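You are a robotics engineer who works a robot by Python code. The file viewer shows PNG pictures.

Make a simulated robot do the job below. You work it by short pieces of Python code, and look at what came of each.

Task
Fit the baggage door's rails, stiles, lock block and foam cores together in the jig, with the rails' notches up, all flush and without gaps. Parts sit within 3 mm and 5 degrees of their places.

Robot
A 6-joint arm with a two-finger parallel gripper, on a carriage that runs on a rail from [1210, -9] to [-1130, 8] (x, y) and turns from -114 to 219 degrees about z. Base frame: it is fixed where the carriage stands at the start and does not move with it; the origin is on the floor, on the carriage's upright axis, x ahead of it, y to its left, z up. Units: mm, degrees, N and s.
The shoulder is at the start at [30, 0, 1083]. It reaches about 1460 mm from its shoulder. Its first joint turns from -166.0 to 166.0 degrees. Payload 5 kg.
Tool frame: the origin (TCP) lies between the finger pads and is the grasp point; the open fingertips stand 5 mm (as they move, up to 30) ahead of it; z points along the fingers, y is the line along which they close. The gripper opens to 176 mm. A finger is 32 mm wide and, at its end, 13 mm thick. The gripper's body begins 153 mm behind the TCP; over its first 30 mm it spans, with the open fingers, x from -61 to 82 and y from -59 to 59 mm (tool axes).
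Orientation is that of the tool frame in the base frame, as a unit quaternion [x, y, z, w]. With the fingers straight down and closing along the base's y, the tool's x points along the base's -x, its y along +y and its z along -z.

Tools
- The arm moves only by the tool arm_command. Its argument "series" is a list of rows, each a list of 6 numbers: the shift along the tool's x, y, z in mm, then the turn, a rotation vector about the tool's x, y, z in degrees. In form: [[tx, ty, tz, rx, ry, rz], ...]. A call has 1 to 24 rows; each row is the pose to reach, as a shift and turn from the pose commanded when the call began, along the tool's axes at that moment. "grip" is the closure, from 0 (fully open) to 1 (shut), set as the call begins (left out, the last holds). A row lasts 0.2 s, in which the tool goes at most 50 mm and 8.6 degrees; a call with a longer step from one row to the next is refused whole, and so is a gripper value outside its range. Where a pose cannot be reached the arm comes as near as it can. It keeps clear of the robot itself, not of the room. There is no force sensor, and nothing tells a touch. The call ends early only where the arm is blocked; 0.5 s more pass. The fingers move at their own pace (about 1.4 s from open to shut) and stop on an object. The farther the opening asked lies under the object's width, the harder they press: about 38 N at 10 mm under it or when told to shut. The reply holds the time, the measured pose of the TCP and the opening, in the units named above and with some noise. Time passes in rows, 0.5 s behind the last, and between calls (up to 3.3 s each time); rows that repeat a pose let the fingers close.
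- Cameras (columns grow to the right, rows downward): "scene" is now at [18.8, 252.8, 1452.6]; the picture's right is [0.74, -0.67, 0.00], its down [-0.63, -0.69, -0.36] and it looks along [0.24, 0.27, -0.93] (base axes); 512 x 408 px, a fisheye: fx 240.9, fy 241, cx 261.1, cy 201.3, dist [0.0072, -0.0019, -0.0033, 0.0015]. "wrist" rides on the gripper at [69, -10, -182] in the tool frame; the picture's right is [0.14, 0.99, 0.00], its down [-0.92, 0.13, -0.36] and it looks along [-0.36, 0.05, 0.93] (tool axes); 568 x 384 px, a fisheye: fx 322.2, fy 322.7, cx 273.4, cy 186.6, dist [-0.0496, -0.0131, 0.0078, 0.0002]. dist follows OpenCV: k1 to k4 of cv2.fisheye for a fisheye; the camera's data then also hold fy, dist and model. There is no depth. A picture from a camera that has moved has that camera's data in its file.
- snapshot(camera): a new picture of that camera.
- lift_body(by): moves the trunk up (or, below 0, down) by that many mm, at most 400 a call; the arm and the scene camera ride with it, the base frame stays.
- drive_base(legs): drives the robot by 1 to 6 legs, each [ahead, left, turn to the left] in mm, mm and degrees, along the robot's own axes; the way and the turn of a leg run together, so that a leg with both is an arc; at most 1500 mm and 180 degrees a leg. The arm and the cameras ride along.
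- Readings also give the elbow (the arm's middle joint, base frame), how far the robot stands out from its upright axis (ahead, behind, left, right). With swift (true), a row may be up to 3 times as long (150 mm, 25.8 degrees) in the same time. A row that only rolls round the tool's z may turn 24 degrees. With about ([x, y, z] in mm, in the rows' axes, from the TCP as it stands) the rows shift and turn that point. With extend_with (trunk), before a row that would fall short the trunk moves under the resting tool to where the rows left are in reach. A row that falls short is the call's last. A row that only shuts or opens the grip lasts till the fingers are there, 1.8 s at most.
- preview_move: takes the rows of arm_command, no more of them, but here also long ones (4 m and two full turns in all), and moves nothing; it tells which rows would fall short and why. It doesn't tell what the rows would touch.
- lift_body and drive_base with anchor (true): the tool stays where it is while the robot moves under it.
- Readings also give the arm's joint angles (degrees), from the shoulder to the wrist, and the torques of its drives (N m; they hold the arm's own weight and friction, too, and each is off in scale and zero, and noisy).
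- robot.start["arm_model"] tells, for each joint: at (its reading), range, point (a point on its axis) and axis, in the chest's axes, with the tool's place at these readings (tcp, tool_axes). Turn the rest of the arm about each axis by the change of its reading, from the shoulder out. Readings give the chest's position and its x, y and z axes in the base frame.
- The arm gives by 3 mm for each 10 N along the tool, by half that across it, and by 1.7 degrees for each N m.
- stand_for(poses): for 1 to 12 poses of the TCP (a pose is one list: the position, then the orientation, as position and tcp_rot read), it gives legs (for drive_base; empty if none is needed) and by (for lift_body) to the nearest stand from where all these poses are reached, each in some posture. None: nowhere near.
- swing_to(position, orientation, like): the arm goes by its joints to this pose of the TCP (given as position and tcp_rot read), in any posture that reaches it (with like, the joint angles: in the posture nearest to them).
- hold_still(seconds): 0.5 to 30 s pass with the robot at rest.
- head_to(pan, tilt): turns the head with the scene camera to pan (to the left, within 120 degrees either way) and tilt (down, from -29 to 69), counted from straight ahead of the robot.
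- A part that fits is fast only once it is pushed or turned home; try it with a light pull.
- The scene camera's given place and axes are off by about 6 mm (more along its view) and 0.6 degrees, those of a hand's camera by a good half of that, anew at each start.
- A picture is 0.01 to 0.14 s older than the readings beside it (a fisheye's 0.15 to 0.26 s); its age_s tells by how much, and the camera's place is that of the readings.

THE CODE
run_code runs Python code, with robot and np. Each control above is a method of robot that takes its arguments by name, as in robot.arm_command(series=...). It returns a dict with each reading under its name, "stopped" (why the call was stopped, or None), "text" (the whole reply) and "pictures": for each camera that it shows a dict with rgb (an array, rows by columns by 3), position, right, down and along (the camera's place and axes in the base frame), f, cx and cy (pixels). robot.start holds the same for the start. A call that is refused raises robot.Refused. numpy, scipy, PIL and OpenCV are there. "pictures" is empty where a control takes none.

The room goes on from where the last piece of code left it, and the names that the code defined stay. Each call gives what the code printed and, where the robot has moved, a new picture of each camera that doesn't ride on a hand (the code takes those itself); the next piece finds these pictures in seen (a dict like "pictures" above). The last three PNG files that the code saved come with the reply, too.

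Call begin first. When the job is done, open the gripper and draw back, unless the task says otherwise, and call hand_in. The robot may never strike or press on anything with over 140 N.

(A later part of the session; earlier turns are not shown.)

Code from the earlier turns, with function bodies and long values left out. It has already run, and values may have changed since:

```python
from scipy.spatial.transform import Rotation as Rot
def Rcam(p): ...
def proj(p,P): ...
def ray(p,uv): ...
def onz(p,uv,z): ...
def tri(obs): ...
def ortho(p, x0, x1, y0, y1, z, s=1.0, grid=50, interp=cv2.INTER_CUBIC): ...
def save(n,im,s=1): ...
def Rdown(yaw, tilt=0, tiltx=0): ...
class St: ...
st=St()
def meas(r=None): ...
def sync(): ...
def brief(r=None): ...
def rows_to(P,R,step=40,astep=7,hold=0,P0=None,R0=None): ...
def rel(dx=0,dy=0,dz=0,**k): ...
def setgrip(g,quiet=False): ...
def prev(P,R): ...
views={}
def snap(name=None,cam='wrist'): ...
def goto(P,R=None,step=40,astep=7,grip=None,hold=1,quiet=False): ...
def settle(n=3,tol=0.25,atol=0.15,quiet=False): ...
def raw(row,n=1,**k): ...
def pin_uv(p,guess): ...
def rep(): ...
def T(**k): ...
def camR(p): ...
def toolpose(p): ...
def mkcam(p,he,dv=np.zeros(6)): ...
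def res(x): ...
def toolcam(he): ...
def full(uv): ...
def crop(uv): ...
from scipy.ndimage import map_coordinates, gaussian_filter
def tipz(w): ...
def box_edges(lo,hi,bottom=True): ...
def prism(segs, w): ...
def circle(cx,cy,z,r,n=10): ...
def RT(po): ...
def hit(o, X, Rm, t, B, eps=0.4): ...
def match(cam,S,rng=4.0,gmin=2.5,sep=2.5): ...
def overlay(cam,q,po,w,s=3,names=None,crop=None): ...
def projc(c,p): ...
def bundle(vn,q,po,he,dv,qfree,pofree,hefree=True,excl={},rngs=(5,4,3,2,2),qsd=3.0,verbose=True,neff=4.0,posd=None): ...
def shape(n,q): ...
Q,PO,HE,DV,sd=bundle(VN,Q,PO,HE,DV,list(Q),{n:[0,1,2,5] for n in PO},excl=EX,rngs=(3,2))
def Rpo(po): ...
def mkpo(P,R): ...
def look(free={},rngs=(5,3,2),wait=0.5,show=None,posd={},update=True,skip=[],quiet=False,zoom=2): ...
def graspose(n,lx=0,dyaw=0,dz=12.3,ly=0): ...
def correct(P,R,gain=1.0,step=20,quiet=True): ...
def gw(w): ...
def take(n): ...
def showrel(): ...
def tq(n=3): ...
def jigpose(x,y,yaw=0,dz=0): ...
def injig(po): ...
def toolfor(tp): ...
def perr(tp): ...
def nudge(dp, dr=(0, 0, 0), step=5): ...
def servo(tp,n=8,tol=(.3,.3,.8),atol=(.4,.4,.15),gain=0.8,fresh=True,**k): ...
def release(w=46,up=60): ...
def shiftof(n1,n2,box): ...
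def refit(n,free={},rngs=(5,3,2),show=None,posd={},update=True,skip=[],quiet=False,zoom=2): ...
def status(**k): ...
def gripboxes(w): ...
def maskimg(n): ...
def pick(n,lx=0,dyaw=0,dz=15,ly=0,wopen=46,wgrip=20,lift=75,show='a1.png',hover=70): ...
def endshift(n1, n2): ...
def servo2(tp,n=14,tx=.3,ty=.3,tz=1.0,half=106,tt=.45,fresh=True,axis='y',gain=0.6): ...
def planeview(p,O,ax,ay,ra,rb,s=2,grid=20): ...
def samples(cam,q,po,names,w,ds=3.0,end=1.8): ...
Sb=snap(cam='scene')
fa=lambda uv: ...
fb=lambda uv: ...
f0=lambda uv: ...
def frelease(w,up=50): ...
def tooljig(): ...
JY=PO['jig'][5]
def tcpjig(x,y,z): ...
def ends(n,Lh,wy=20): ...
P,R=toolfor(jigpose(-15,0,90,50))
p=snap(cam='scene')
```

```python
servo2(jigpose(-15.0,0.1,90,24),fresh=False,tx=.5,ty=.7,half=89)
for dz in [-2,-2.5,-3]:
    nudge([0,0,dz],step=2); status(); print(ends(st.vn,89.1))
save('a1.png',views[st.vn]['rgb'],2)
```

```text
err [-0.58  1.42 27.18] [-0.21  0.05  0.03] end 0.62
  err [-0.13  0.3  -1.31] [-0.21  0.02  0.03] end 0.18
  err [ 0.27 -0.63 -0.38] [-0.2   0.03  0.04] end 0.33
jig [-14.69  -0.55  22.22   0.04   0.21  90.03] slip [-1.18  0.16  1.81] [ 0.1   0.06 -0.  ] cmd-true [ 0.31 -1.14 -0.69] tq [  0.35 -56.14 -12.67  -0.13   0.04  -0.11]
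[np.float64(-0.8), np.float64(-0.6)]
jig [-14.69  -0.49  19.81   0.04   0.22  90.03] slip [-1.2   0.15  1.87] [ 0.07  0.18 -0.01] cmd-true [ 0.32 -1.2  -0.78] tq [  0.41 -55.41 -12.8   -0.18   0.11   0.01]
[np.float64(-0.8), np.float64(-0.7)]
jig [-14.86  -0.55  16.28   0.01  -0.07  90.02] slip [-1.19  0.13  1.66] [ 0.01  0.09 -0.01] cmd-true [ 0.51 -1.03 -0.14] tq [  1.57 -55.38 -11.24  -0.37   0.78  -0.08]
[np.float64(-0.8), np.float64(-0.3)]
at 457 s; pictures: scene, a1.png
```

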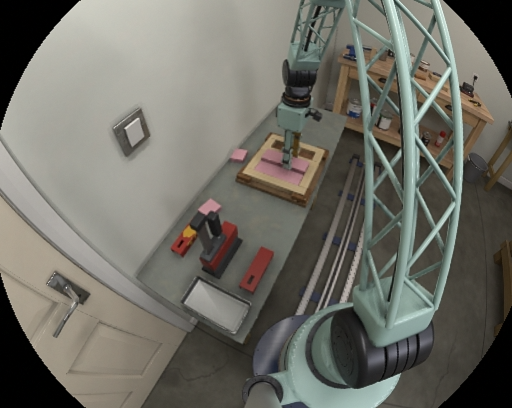

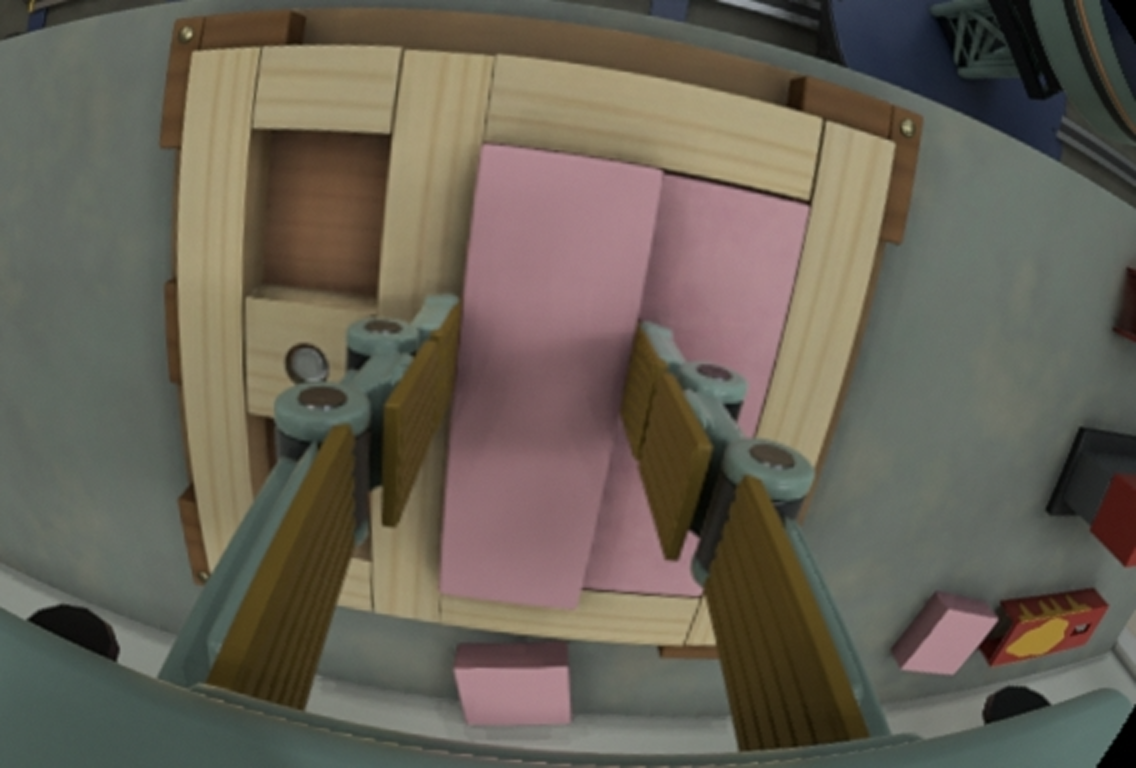

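```python
nudge([-0.2,0.5,-4],step=2); status()
e=injig(PO['f2']); nudge([0,0,8.6-e[2]],step=2); status(); print(ends(st.vn,89.1))
frelease(68)
```

```text
jig [-15.13  -0.4   12.1    0.07   0.1   90.  ] slip [-0.15 -0.06  0.83] [0.03 0.06 0.01] cmd-true [ 0.56 -0.74 -0.03] tq [  0.19 -56.49 -12.79  -0.14   0.13   0.05]
jig [-15.11  -0.27   8.43   0.04   0.1   90.  ] slip [-0.58 -0.08  1.2 ] [ 0.    0.16 -0.  ] cmd-true [ 0.54 -0.88  0.14] tq [  0.81 -55.87 -12.05  -0.23   0.21   0.01]
[np.float64(-0.7), np.float64(-0.7)]
L203 tool [198.69 387.89 923.78] [ 0.01  0.19 89.37] dv [ 0.03 -0.24 -0.1  -0.03 -0.04  0.11] w 68.1
    f2 [199.1  407.98 840.53   0.     0.    89.62] sd [10. 10. 10.  0.  0. 10.]
in jig f2 [-15.11  -0.27   0.3    0.     0.    90.  ]
at 463 s; pictures: scene, a1.png
```

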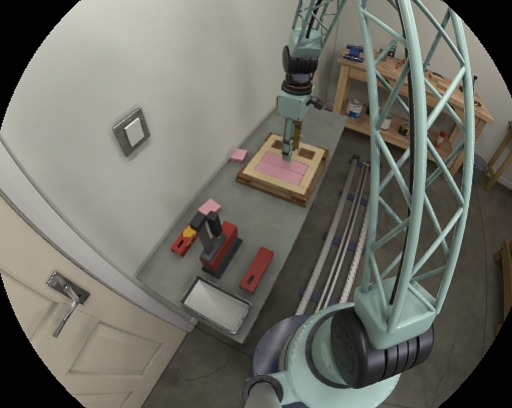

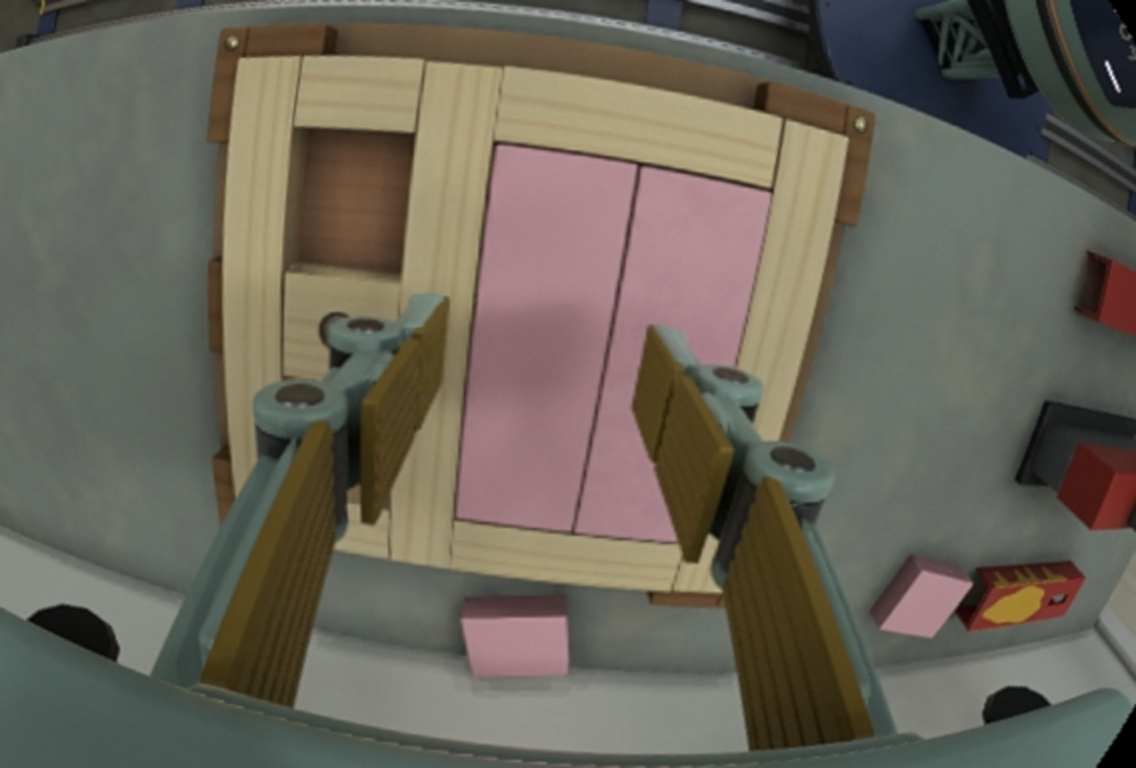

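```python
goto([40,440,930],Rdown(166.8),grip=gw(66),quiet=True)
goto([-95,530,915],quiet=True,step=25); look({'f3':[0,1,5]},show='a1.png'); va=st.vn
P,R=graspose('f3',0,180,24,-1)
goto(P+[0,0,70],R,step=6); print(st.last['joint torques']); look({'f3':[0,1,5]})
q,po,he,dv,sd=bundle([va,st.vn,'A8','A9','L203'],Q,{k:PO[k] for k in['f3','jig']},HE,DV,['f3L','f3W'],{'f3':[0,1,5]},hefree=False,rngs=(3,2)); print(q['f3L'],q['f3W'],po['f3'])
save('a2.png',overlay(st.cam,Q,st.po,66,2))
```

```text
L204 tool [-95.06 530.5  914.89] [  0.05  -0.01 166.74] dv [-0.   -0.06  0.8  -0.   -0.03  0.01] w 66.8
    f3 [-100.34  563.53  819.31    0.      0.    -13.05] sd [0.62 0.72 0.   0.   0.   0.31]
t 470.3 P [-101.7  564.2  913.6] rpy [  0.     0.   166.79] err [-1.1  1.6  0.3] [ 0.   -0.   -0.16] w 66.8 q [-26.5, 27.4, 0.0, 124.3, -0.1, 28.5, -101.9] stop None
[0.56, -49.01, -0.49, -12.0, -0.07, 0.17, -0.05]
L205 tool [-100.98  564.08  913.82] [  0.03  -0.04 166.83] dv [ 0.32  0.04  0.42  0.   -0.01 -0.08] w 66.8
    f3 [-100.82  563.66  819.31    0.      0.    -13.17] sd [0.58 0.7  0.   0.   0.   0.25]
rng 3 N 1594 med 0.151
rng 2 N 1529 med 0.142
63.36468738092992 54.17038643263335 [-100.4   563.01  819.31    0.      0.    -13.17]
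at 471 s; pictures: scene, a1.png, a2.png
```

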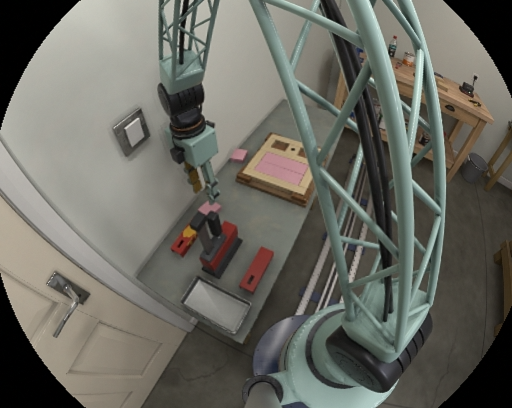

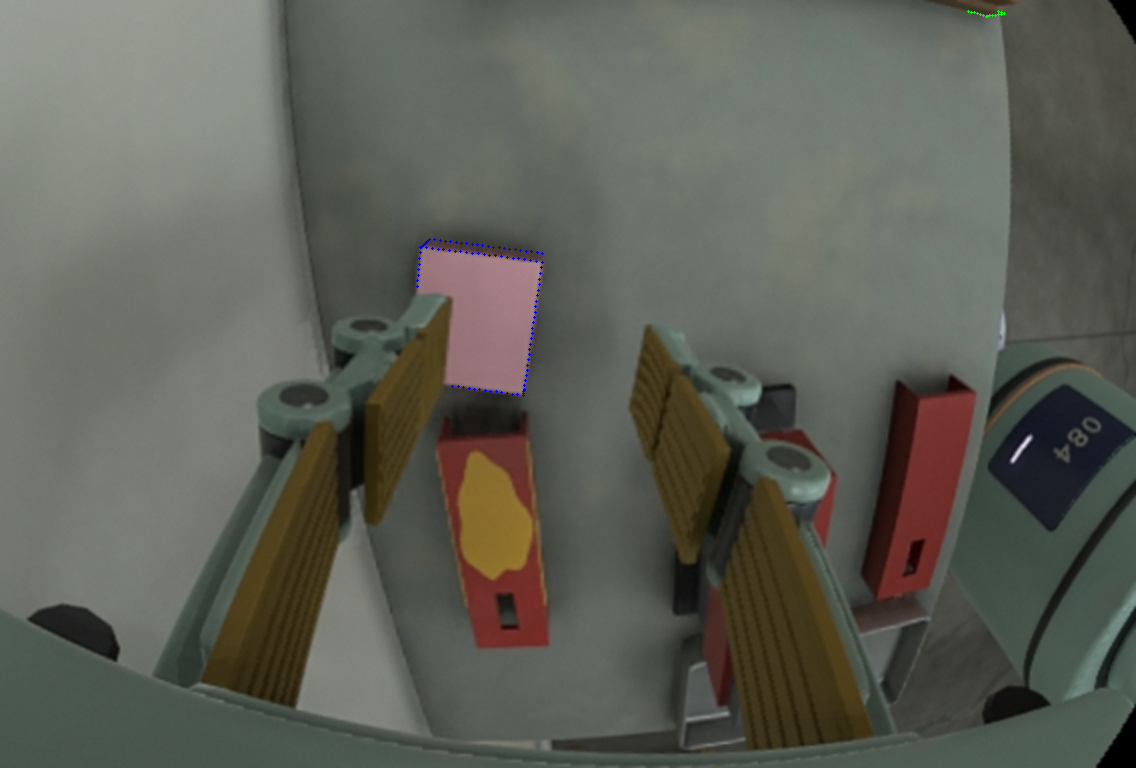

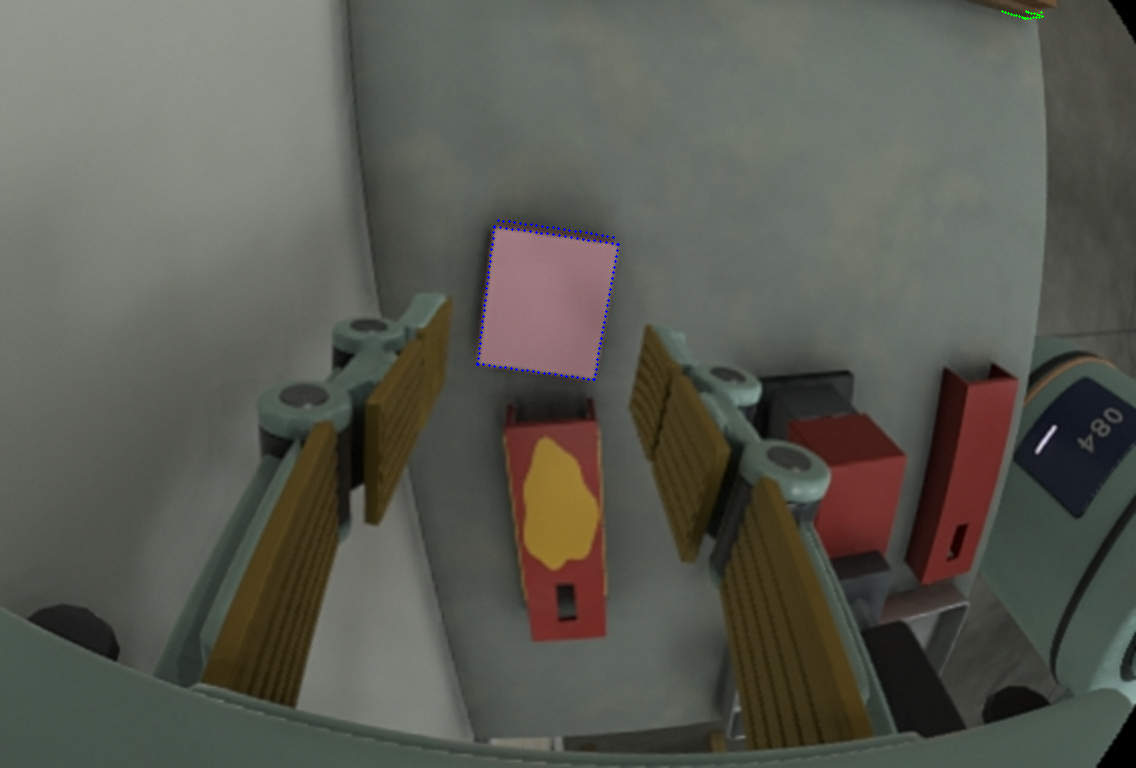

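```python
Q['f3L']=63.2; Q['f3W']=54.0; Q['f4L']=63.1; Q['f4W']=53.9
PO['f3']=np.array([-100.5,563.3,819.6,0,0,166.83])
pick('f3',lx=0,dz=24,ly=0.5,wopen=63,wgrip=48,lift=75,show='a2.png')
print(ends(st.vn,31.6,18))
```

```text
L206 tool [-101.28  563.5   912.72] [  0.05  -0.02 166.76] dv [ 0.09  0.01  0.35 -0.   -0.01 -0.02] w 63.4
    f3 [-99.82 563.43 819.6    0.     0.   166.73] sd [0.58 0.7  0.   0.   0.   0.25]
L207 tool [-100.66  563.55  869.83] [  0.04   0.01 166.79] dv [ 0.16 -0.01 -0.32 -0.02  0.04 -0.03] w 63.4
    f3 [-100.63  564.04  819.6     0.      0.    166.71] sd [0.57 0.67 0.   0.   0.   0.22]
L208 tool [-101.46  563.29  845.18] [  0.04   0.04 166.72] dv [ 0.    0.   -0.31 -0.    0.03 -0.  ] w 63.4
    f3 [-100.73  563.67  819.6     0.      0.    166.57] sd [0.71 0.71 0.   0.   0.   0.23]
[-100.75  563.55  843.6 ] [0.58, -52.43, -0.66, -9.97, -0.12, 0.17, 0.02]
L209 tool [-101.47  563.26  845.27] [ -0.03   0.06 166.72] dv [ 0.    0.   -0.36 -0.    0.05  0.  ] w 54.5
    f3 [-100.75  563.31  819.6     0.      0.    166.94] sd [0.71 0.71 0.   0.   0.   0.25]
rel [ 0.66 -0.2  25.67] [ 0.03 -0.06  0.21]
jig [-314.19  151.78    3.06    0.     -0.09  167.28] slip [ 0.    0.01 -0.15] [-0.15 -0.32 -0.01] cmd-true [0.27 0.28 0.3 ] tq [ -0.11 -51.79 -10.56  -0.05   0.04  -0.04]
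jig [-315.94  153.46   54.99    0.05   -0.03  167.34] slip [-0.13  0.1   0.35] [-0.02 -0.27 -0.03] cmd-true [ 2.03 -1.44 -1.63] tq [  0.09 -48.34 -12.37  -0.13   0.17   0.01]
[np.float64(0.0), np.float64(-0.0)]
at 481 s; pictures: scene, a2.png
```

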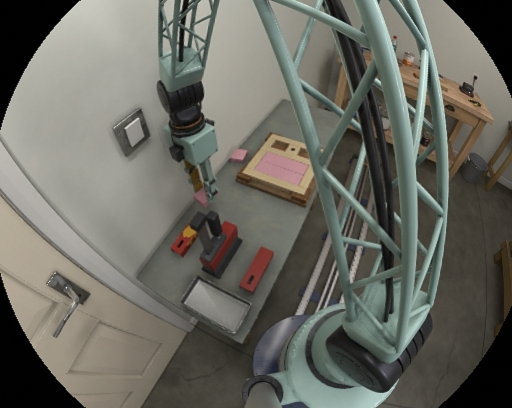

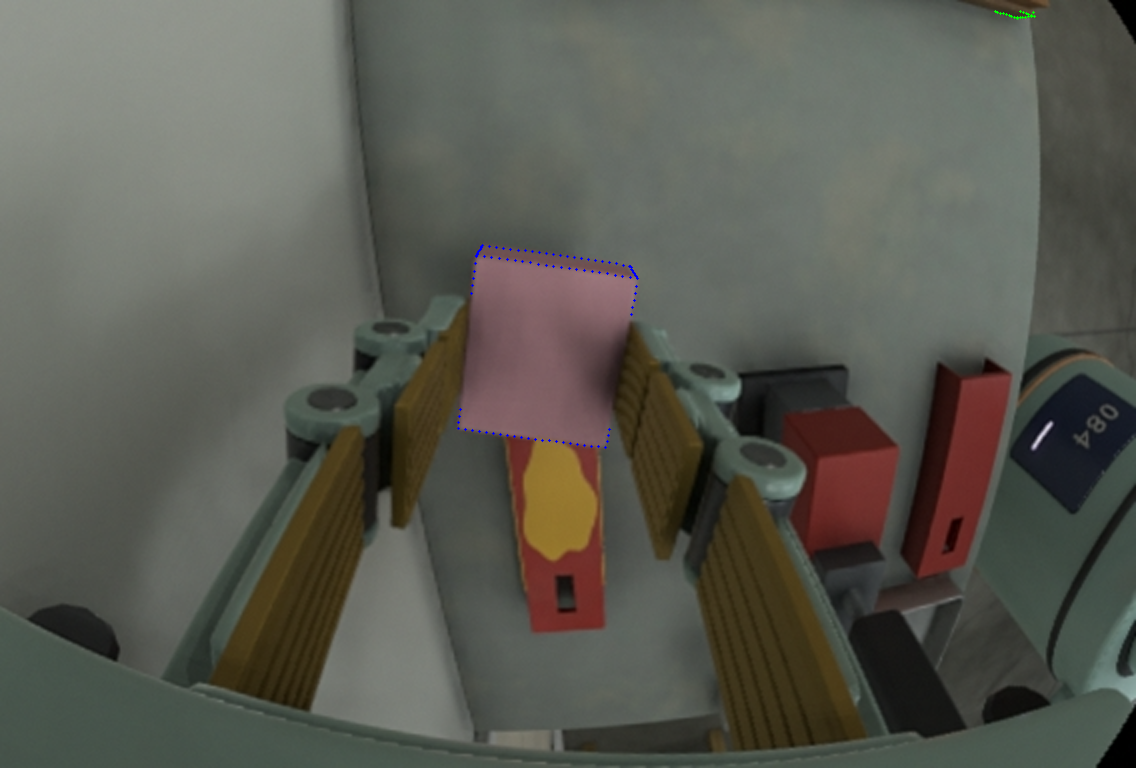

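```python
goto([-40,480,925],quiet=True,step=20)
P,R=toolfor(jigpose(75.9,-57.75,90,50)); goto(P,R,step=25,astep=6,quiet=True)
status(); print(ends(st.vn,31.6,18))
servo2(jigpose(75.9,-57.75,90,24.5),fresh=False,tx=.7,ty=.6,half=32); save('a1.png',overlay(st.cam,Q,st.po,54,2))
for dz in [-2.5,-2.5,-3]:
    nudge([0,0,dz],step=2); status(); print(ends(st.vn,31.6,18))
save('a2.png',views[st.vn]['rgb'],2)
```

```text
jig [ 74.41 -57.16  50.18  -0.25   0.17  90.02] slip [ 0.17 -0.05 -0.23] [ 0.09 -0.36  0.26] cmd-true [ 1.6  -0.68 -0.18] tq [  0.04 -58.95 -14.66  -0.27   0.17   0.  ]
[np.float64(-3.9), np.float64(0.2)]
  err [-1.49  0.59 25.68] [-0.17 -0.25  0.02] end 1.5
  err [ 0.2   0.55 -0.51] [-0.18 -0.2   0.06] end 0.23
jig [ 76.26 -57.15  21.8   -0.2    0.19  90.05] slip [ 0.03 -0.02  0.66] [ 0.13 -0.11 -0.17] cmd-true [ 1.22 -1.28  0.03] tq [  0.06 -60.4  -14.18  -0.31   0.17   0.  ]
[np.float64(-3.8), np.float64(0.3)]
jig [ 76.3  -57.08  18.58  -0.2    0.2   90.06] slip [-0.03 -0.04  0.93] [ 0.14 -0.11 -0.18] cmd-true [ 1.18 -1.36  0.74] tq [  0.43 -60.31 -14.59  -0.23   0.29   0.  ]
[np.float64(-3.6), np.float64(-0.4)]
jig [ 76.25 -57.14  16.66  -0.23   0.2   90.05] slip [-0.05 -0.11  1.01] [ 0.16 -0.04 -0.1 ] cmd-true [ 1.23 -1.3  -0.33] tq [  1.1  -60.63 -13.89  -0.02   0.16  -0.09]
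[np.float64(-4.9), np.float64(-0.4)]
at 492 s; pictures: scene, a1.png, a2.png
```

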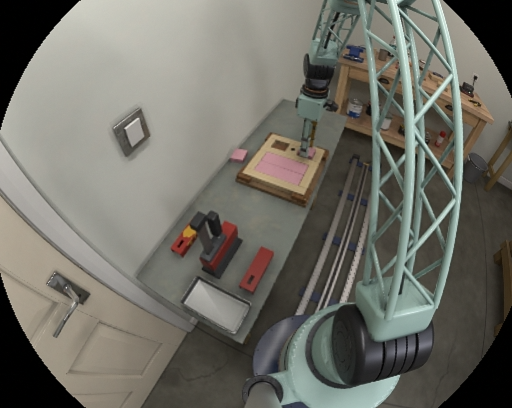

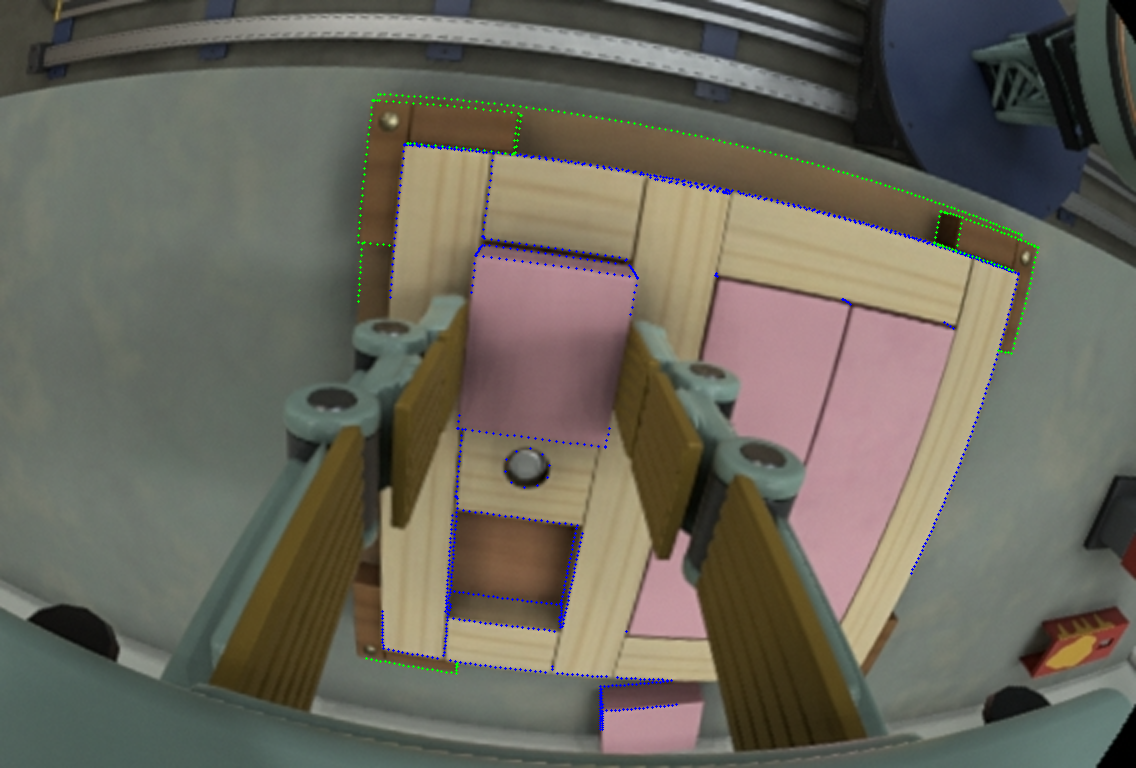

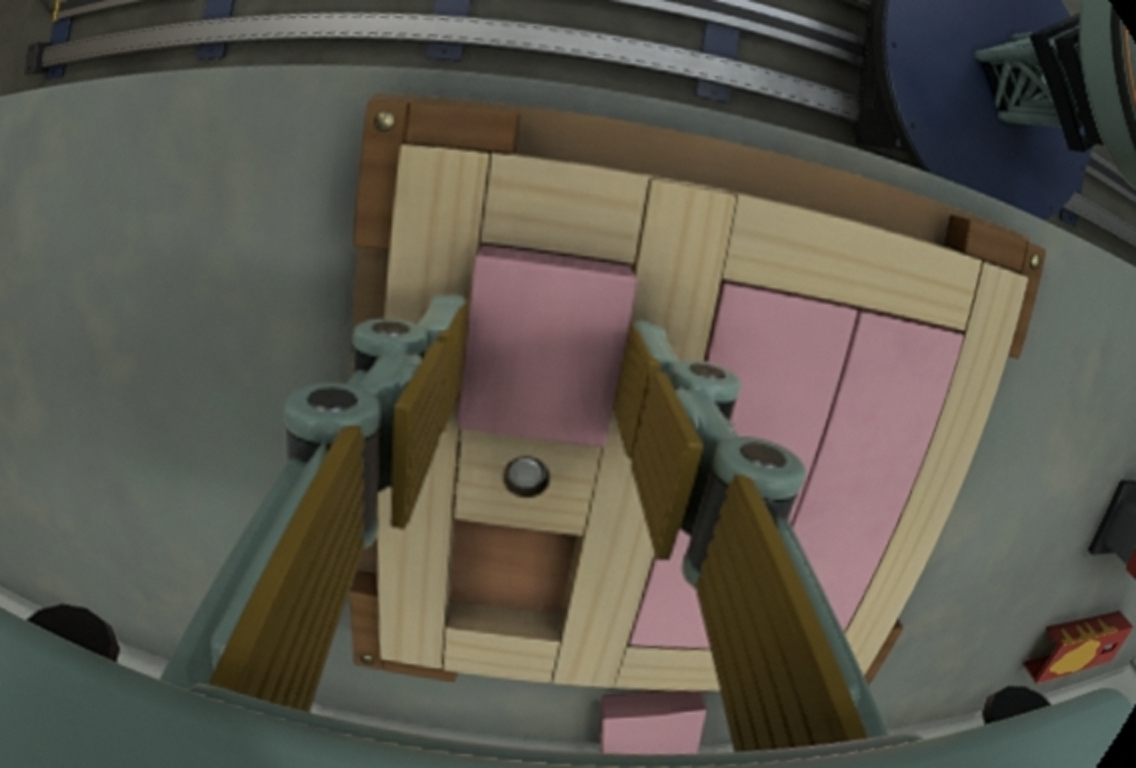

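```python
nudge([-0.2,-0.4,-5],step=2); status()
e=injig(PO['f3']); nudge([0,0,7.8-e[2]],step=2); status()
frelease(63)
```

```text
jig [ 76.42 -57.11  10.96  -0.22   0.16  90.06] slip [ 0.05 -0.25  0.71] [ 0.1   0.18 -0.03] cmd-true [ 0.86 -1.71  0.36] tq [  0.6  -60.53 -14.23  -0.2    0.18   0.02]
jig [ 76.53 -57.51   7.3   -0.23   0.19  90.04] slip [ 0.27 -0.44 -0.69] [ 0.01 -0.15  0.  ] cmd-true [ 0.76 -1.32  0.86] tq [  0.38 -60.5  -14.52  -0.26   0.15   0.02]
L219 tool [289.24 350.58 924.15] [-0.14 -0.01 89.49] dv [-0.13  0.11 -0.44 -0.1  -0.04 -0.01] w 62.4
    f3 [290.35 350.12 840.53   0.     0.    89.65] sd [10. 10. 10.  0.  0. 10.]
in jig f3 [ 76.53 -57.51   0.3    0.     0.    90.04]
at 498 s; pictures: scene, a1.png
```

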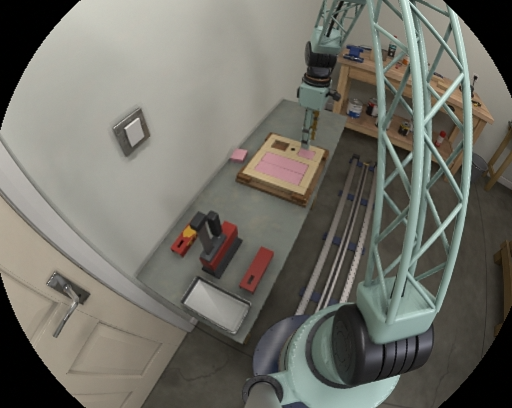

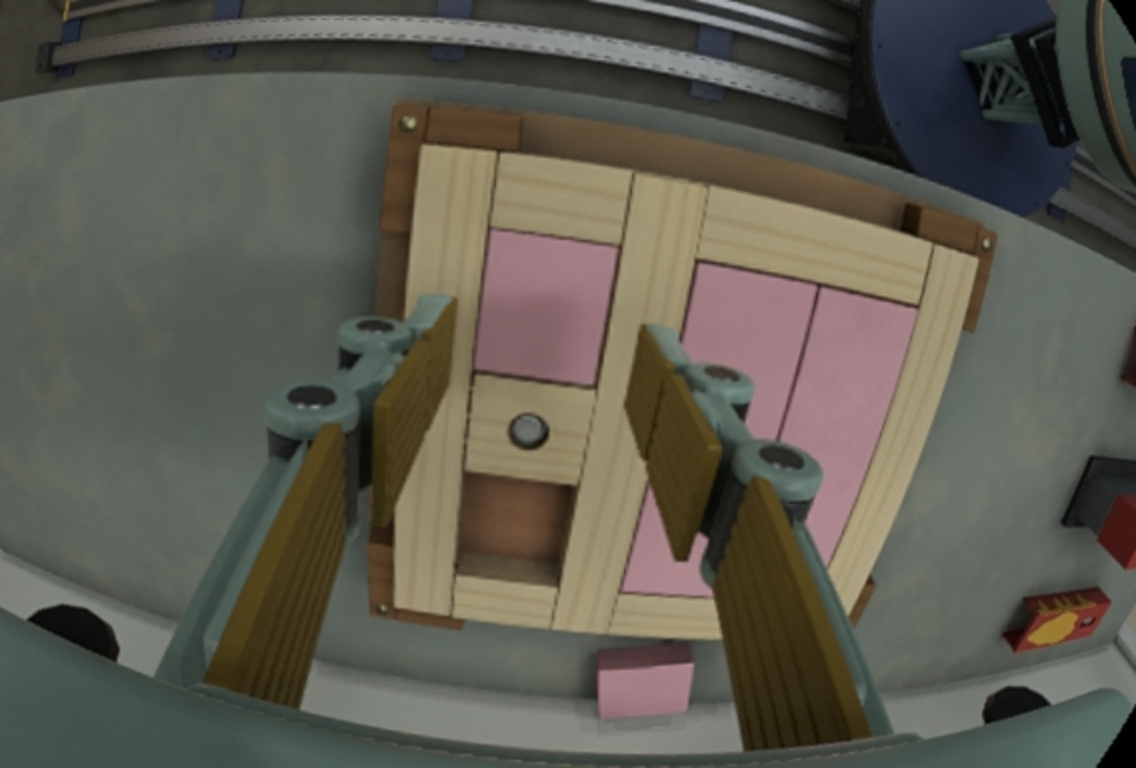

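```python
PO['f4']=np.array([187.3,606.0,819.6,0,0,100.87]); Q['f4L'],Q['f4W']=53.9,63.1
def tiltpose(n,tilt=-18,lx=-3,depth=10.0):
    po=PO[n]; R=Rdown(po[5],tilt); tip=po[:3]+Rot.from_euler('z',po[5],degrees=True).apply([lx,0,-depth])
    return tip-R.apply([0,0,29.3]),R
P,R=tiltpose('f4'); print(P,R.apply([0,0,1]))
prev(P+[0,-60,80],R); prev(P,R)
goto(P+[10,-70,80],R,grip=gw(76),quiet=True,step=25); look({'f4':[0,1,5]})
P,R=tiltpose('f4'); goto(P+[0,0,55],R,step=10); look({'f4':[0,1,5]})
P,R=tiltpose('f4'); correct(P+[0,0,24],R,step=8); look({'f4':[0,1,5]},show='a1.png'); print(P,st.last['joint torques'])
```

```text
[189.57 594.16 837.47] [-0.06  0.3  -0.95]
every row is in reach
every row is in reach
L220 tool [198.12 524.05 917.96] [ -0.15 -17.88 100.89] dv [ 0.05 -1.56 -0.14  0.   -0.18  0.06] w 75.6
    f4 [187.45 605.89 819.6    0.     0.   100.71] sd [0.14 0.18 0.   0.   0.   0.29]
t 502.3 P [187.7 595.4 892.9] rpy [ -0.12 -17.72 100.78] err [-2.   1.4  0.4] [-0.25 -0.16  0.03] w 75.6 q [-1.8, 37.6, 0.0, 107.6, 32.1, 29.8, -88.2] stop None
L221 tool [188.32 594.7  891.72] [ -0.34 -17.89 100.86] dv [ 0.37 -1.27 -0.98  0.26 -0.11  0.04] w 75.6
    f4 [187.24 606.12 819.6    0.     0.   100.39] sd [0.14 0.14 0.   0.   0.   0.25]
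L222 tool [190.81 592.98 862.57] [  0.27 -18.46 100.27] dv [ 0.37 -1.11 -0.44 -0.16 -0.16  0.04] w 75.6
    f4 [187.89 605.87 819.6    0.     0.   100.44] sd [0.12 0.14 0.   0.   0.   0.25]
[189.41 594.27 837.47] [0.48, -63.35, -0.4, -13.48, 0.43, 0.17, -0.03]
at 505 s; pictures: scene, a1.png
```

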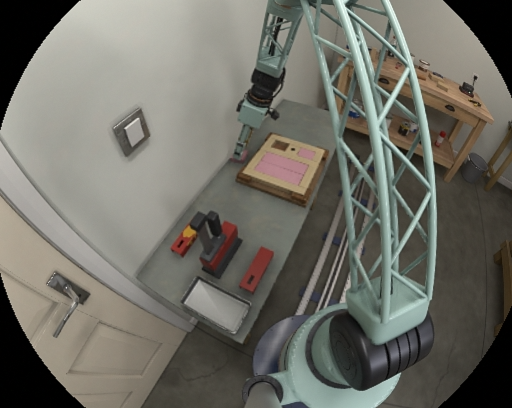

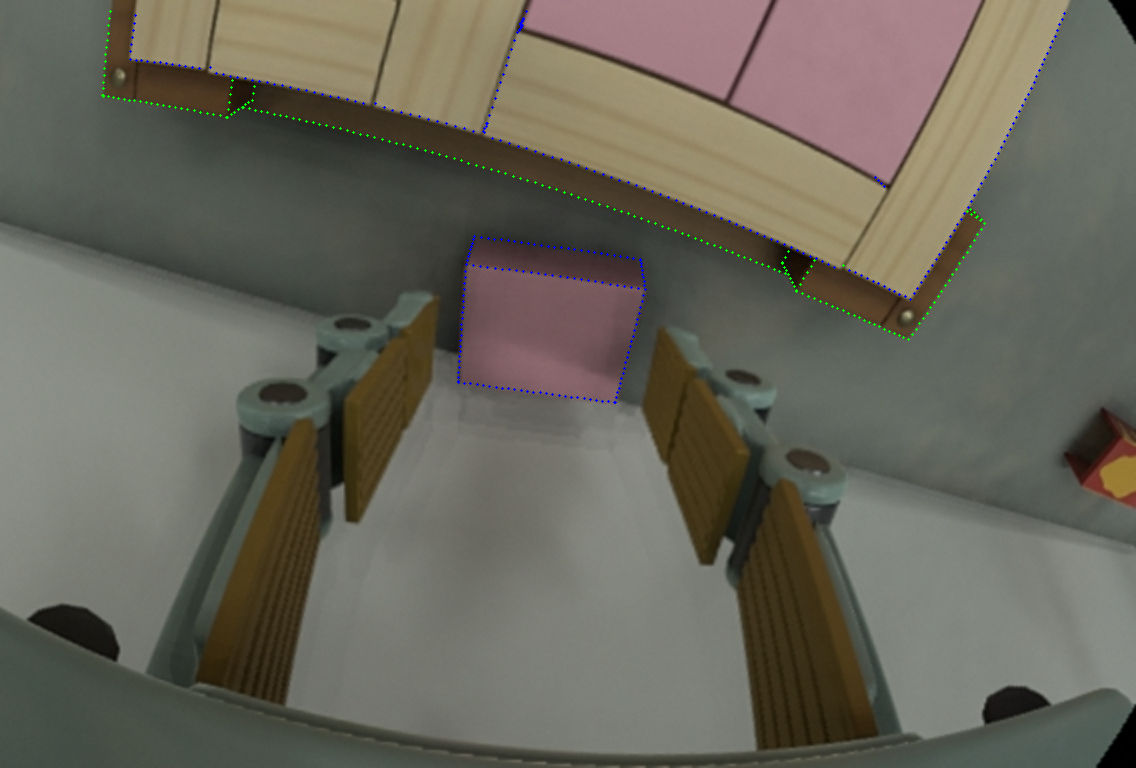

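```python
P,R=tiltpose('f4'); correct(P,R,step=6); look({'f4':[0,1,5]}); print(P,st.last['joint torques'])
setgrip(gw(57),True); st.last=robot.hold_still(seconds=0.6)
look({'f4':[0,1,5]}); take('f4'); showrel(); st.rigid=True
rel(dy=-5,dz=20,step=6,quiet=True); status()
rel(dy=-5,dz=55,step=15,quiet=True); status(show='a1.png')
TG=np.array([470,430,819.6+75,0,0,0.]); P,R=toolfor(TG); prev(P,R)
goto([330,470,920],quiet=True,step=25)
goto(P,R,step=25,astep=6); look(); print(st.relfit[0]-st.rel[0])
TG[2]=819.6+8; P,R=toolfor(TG); correct(P,R,step=12); look(show='a2.png'); print(PO['f4'])
```

```text
L223 tool [189.6  594.85 837.15] [  0.02 -17.98 100.26] dv [ 0.6  -1.   -0.09 -0.02 -0.2  -0.  ] w 75.6
    f4 [187.78 605.88 819.6    0.     0.   100.61] sd [0.11 0.13 0.   0.   0.   0.23]
[190.08 594.01 837.47] [-0.02, -64.71, -0.05, -13.65, 0.37, 0.24, 0.01]
L224 tool [189.6  594.85 837.13] [  0.02 -17.97 100.26] dv [ 0.6  -0.99 -0.12 -0.02 -0.19 -0.  ] w 63.8
    f4 [187.97 605.87 819.6    0.     0.   100.41] sd [0.16 0.14 0.   0.   0.   0.27]
rel [-5.18 -0.37 20.1 ] [ 0.03 17.97  0.15]
jig [-27.8  192.51  -0.99   0.08   0.01 100.84] slip [-0.75 -0.01  1.57] [ 0.11 -1.46  0.04] cmd-true [ 0.68 -0.19  0.34] tq [  1.18 -64.05 -13.53   0.48  -0.01  -0.04]
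jig [-27.93 186.8   54.05   0.19   0.04 100.87] slip [-1.12  0.05  1.02] [0.24 0.47 0.06] cmd-true [0.8  0.51 0.3 ] tq [  0.29 -60.43 -15.02   0.36   0.2    0.01]
every row is in reach
t 518.4 P [457.7 432.5 913.9] rpy [  0.26 -18.19  -0.16] err [-1.2  2.1  1.8] [ 0.23 -0.22  0.06] w 63.8 q [8.3, 41.5, 0.0, 95.0, -18.6, 28.9, 45.4] stop None
L227 tool [457.56 432.35 913.14] [  0.13 -18.14  -0.08] dv [-0.65 -0.26 -0.75  0.07 -0.08  0.03] w 63.8
    f4 [470.07 431.71 894.87   0.14  -0.07   0.4 ] sd [0.37 0.31 0.59 0.34 0.39 0.29]
[-1.01 -0.3   1.16]
L228 tool [460.22 430.15 844.75] [ -0.12 -17.89  -0.12] dv [-0.1   0.35 -1.17  0.02 -0.12  0.02] w 63.8
    f4 [472.41 429.5  826.27  -0.21  -0.86   0.19] sd [0.29 0.18 0.48 0.33 0.33 0.25]
[471.33 429.72 827.21  -0.14   0.08  -0.01]
at 521 s; pictures: scene, a1.png, a2.png
```

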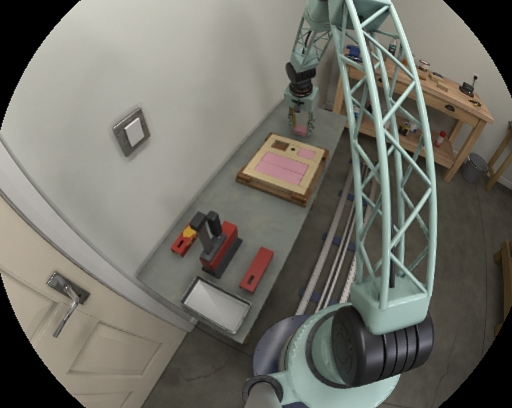

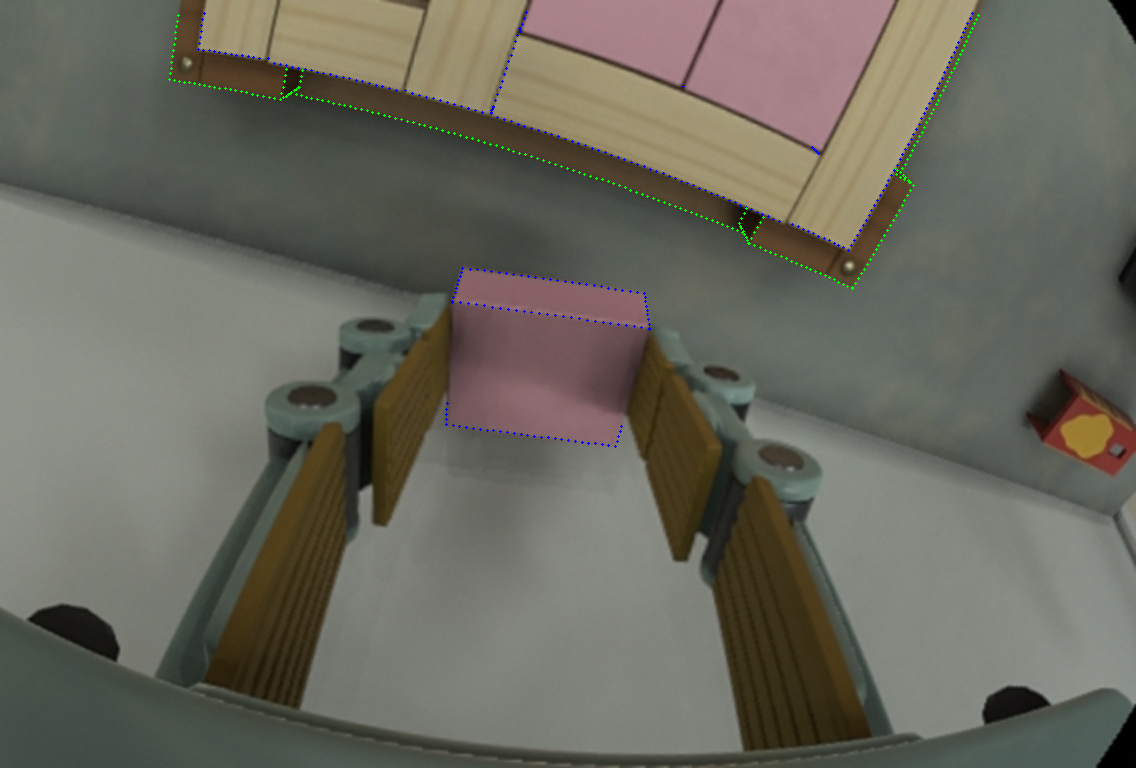

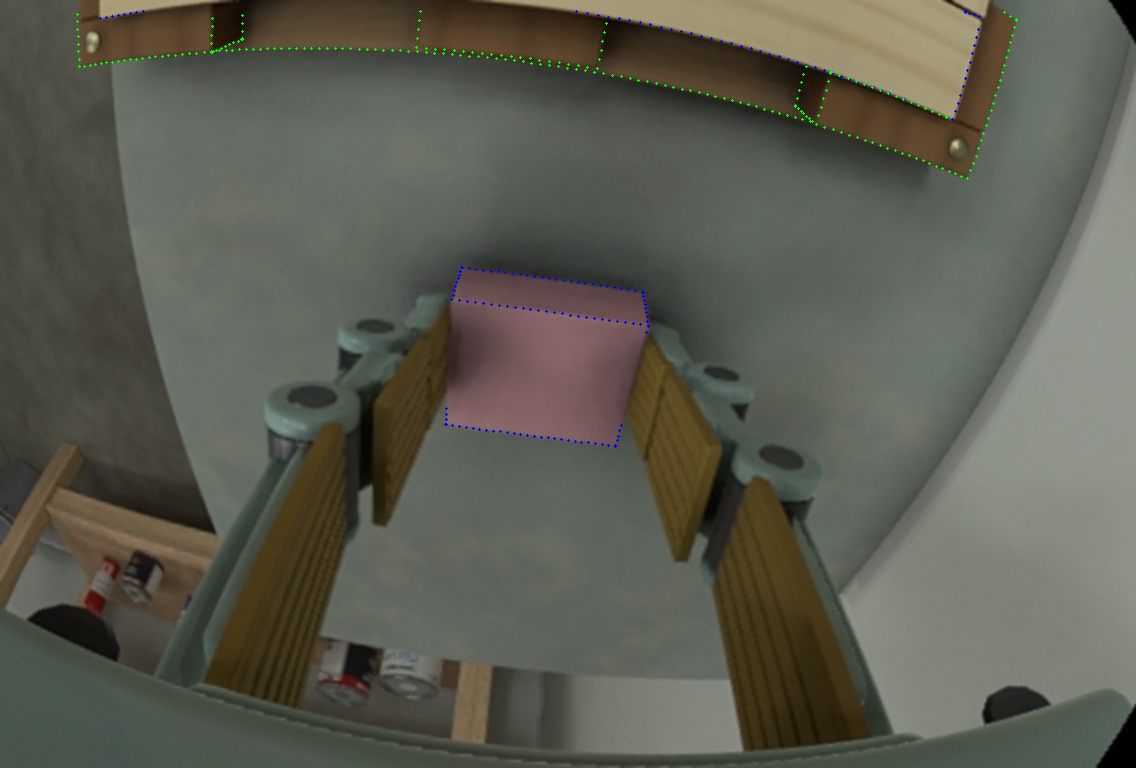

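```python
rel(dz=-7.2,step=3,quiet=True); status()
setgrip(gw(78),True); st.last=robot.hold_still(seconds=0.5); st.held=None
PO['f4'][2:5]=[819.6,0,0]
rel(dz=65,step=12,quiet=True); look({'f4':[0,1,5]})
PO['f4'][5]+=90; Q['f4L'],Q['f4W']=63.1,53.9
pick('f4',lx=0,dz=24,ly=-0.3,wopen=65,wgrip=48,lift=75,show='a2.png')
print(ends(st.vn,31.6,18))
```

```text
jig [256.63  23.28 -20.77  -0.12   0.11   0.35] slip [-0.5  -0.24  0.91] [-0.08 -1.   -0.26] cmd-true [ 0.28 -1.71 -0.09] tq [  0.99 -69.5  -15.16  -0.48  -0.41   0.03]
L230 tool [458.73 430.07 902.46] [ -0.13 -17.76  -0.06] dv [-0.49  0.12 -0.65  0.04 -0.02 -0.04] w 77.7
    f4 [471.19 429.46 819.6    0.     0.     0.33] sd [0.18 0.2  0.   0.   0.   0.23]
L231 tool [470.41 431.39 913.32] [ 0.1   0.05 90.34] dv [-0.19  0.12 -0.21 -0.05 -0.01  0.  ] w 64.7
    f4 [471.49 429.4  819.6    0.     0.    90.29] sd [0.14 0.18 0.   0.   0.   0.22]
L232 tool [470.94 429.29 868.77] [-0.04 -0.05 90.36] dv [-0.17 -0.65 -0.51 -0.07 -0.02  0.07] w 64.7
    f4 [471.43 429.51 819.6    0.     0.    90.2 ] sd [0.13 0.16 0.   0.   0.   0.2 ]
L233 tool [471.51 429.37 845.02] [-0.13 -0.06 90.35] dv [ 0.53 -0.02 -0.16 -0.03 -0.02  0.08] w 64.7
    f4 [471.65 429.57 819.6    0.     0.    90.2 ] sd [0.12 0.16 0.   0.   0.   0.18]
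[471.73 429.51 843.6 ] [0.57, -77.52, -0.87, -17.78, -0.18, 0.11, -0.04]
L234 tool [471.48 429.41 844.87] [-0.09 -0.04 90.35] dv [ 0.5  -0.02 -0.26 -0.07 -0.    0.08] w 54.5
    f4 [471.89 429.52 819.6    0.     0.    90.34] sd [0.15 0.16 0.   0.   0.   0.21]
rel [-0.09 -0.37 25.27] [ 0.09  0.04 -0.02]
jig [258.38  22.79   3.67   0.04  -0.02  90.72] slip [-0.18  0.13  1.14] [ 0.12 -0.56  0.  ] cmd-true [ 1.31 -1.39  0.55] tq [  0.69 -77.48 -17.88  -0.12   0.    -0.07]
jig [258.21  22.72  54.58  -0.09  -0.01  90.69] slip [-0.24  0.19  1.47] [ 0.01 -0.61 -0.07] cmd-true [ 1.54 -1.32 -0.36] tq [  0.21 -75.03 -19.34  -0.24   0.08  -0.02]
[np.float64(-3.7), np.float64(-0.1)]
at 539 s; pictures: scene, a2.png
```

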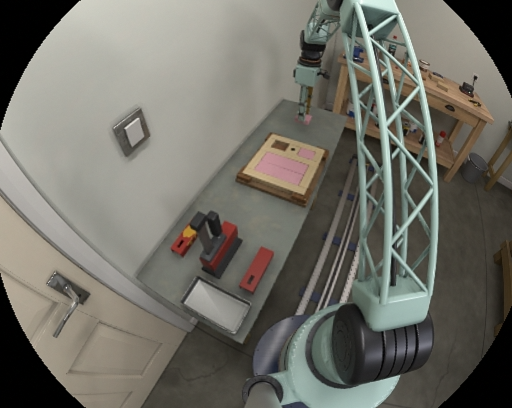

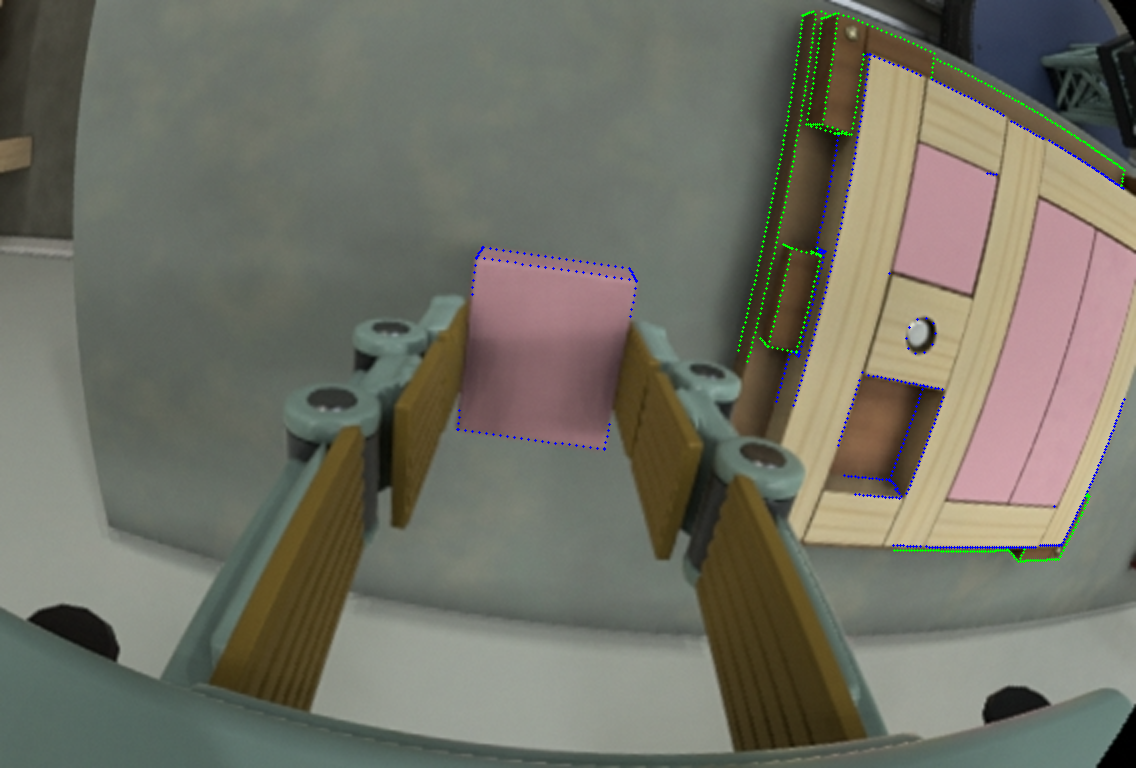

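```python
P,R=toolfor(jigpose(75.9,57.8,90,50)); goto(P,R,step=25,astep=6,quiet=True)
status()
servo2(jigpose(75.9,57.8,90,24.5),fresh=False,tx=.7,ty=.5,half=32); save('a1.png',overlay(st.cam,Q,st.po,54,2))
for dz in [-2.5,-2.5,-3]:
    nudge([0,0,dz],step=2); status(); print(ends(st.vn,31.6,18))
save('a2.png',views[st.vn]['rgb'],2)
```

```text
jig [74.57 61.51 49.02 -0.22  0.06 90.19] slip [-0.05  0.11  0.59] [ 0.   -0.55  0.19] cmd-true [ 1.4  -3.75  0.98] tq [  0.59 -64.22 -16.78  -0.12   0.13   0.02]
  err [-1.33  3.71 24.52] [-0.06 -0.22  0.19] end 1.44
  err [-0.22 -1.78  0.22] [-0.01 -0.25  0.18] end 0.32
  err [ 0.1  -0.23  1.06] [-0.1  -0.23  0.21] end 0.22
  err [ 0.12 -0.19  0.05] [-0.1  -0.21  0.23] end 0.25
jig [76.78 56.56 21.36 -0.19  0.05 90.2 ] slip [-0.14 -0.09  0.96] [ 0.14 -0.25 -0.05] cmd-true [ 0.66 -1.29  0.98] tq [  0.48 -65.08 -14.96  -0.03   0.13  -0.08]
[np.float64(-0.1), np.float64(-0.3)]
jig [76.69 56.73 19.97 -0.15  0.08 90.16] slip [-0.19 -0.04  1.19] [ 0.11 -0.22 -0.18] cmd-true [ 0.73 -1.48 -0.13] tq [  1.31 -63.46 -13.52  -0.29   0.21  -0.05]
[np.float64(0.0), np.float64(4.9)]
jig [76.8  57.04 15.99 -0.16  0.11 90.25] slip [-0.17 -0.18  1.17] [ 0.2  -0.14 -0.09] cmd-true [ 0.62 -1.8   0.85] tq [  0.55 -64.94 -15.3   -0.24   0.18  -0.08]
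[np.float64(0.0), np.float64(-0.5)]
at 549 s; pictures: scene, a1.png, a2.png
```

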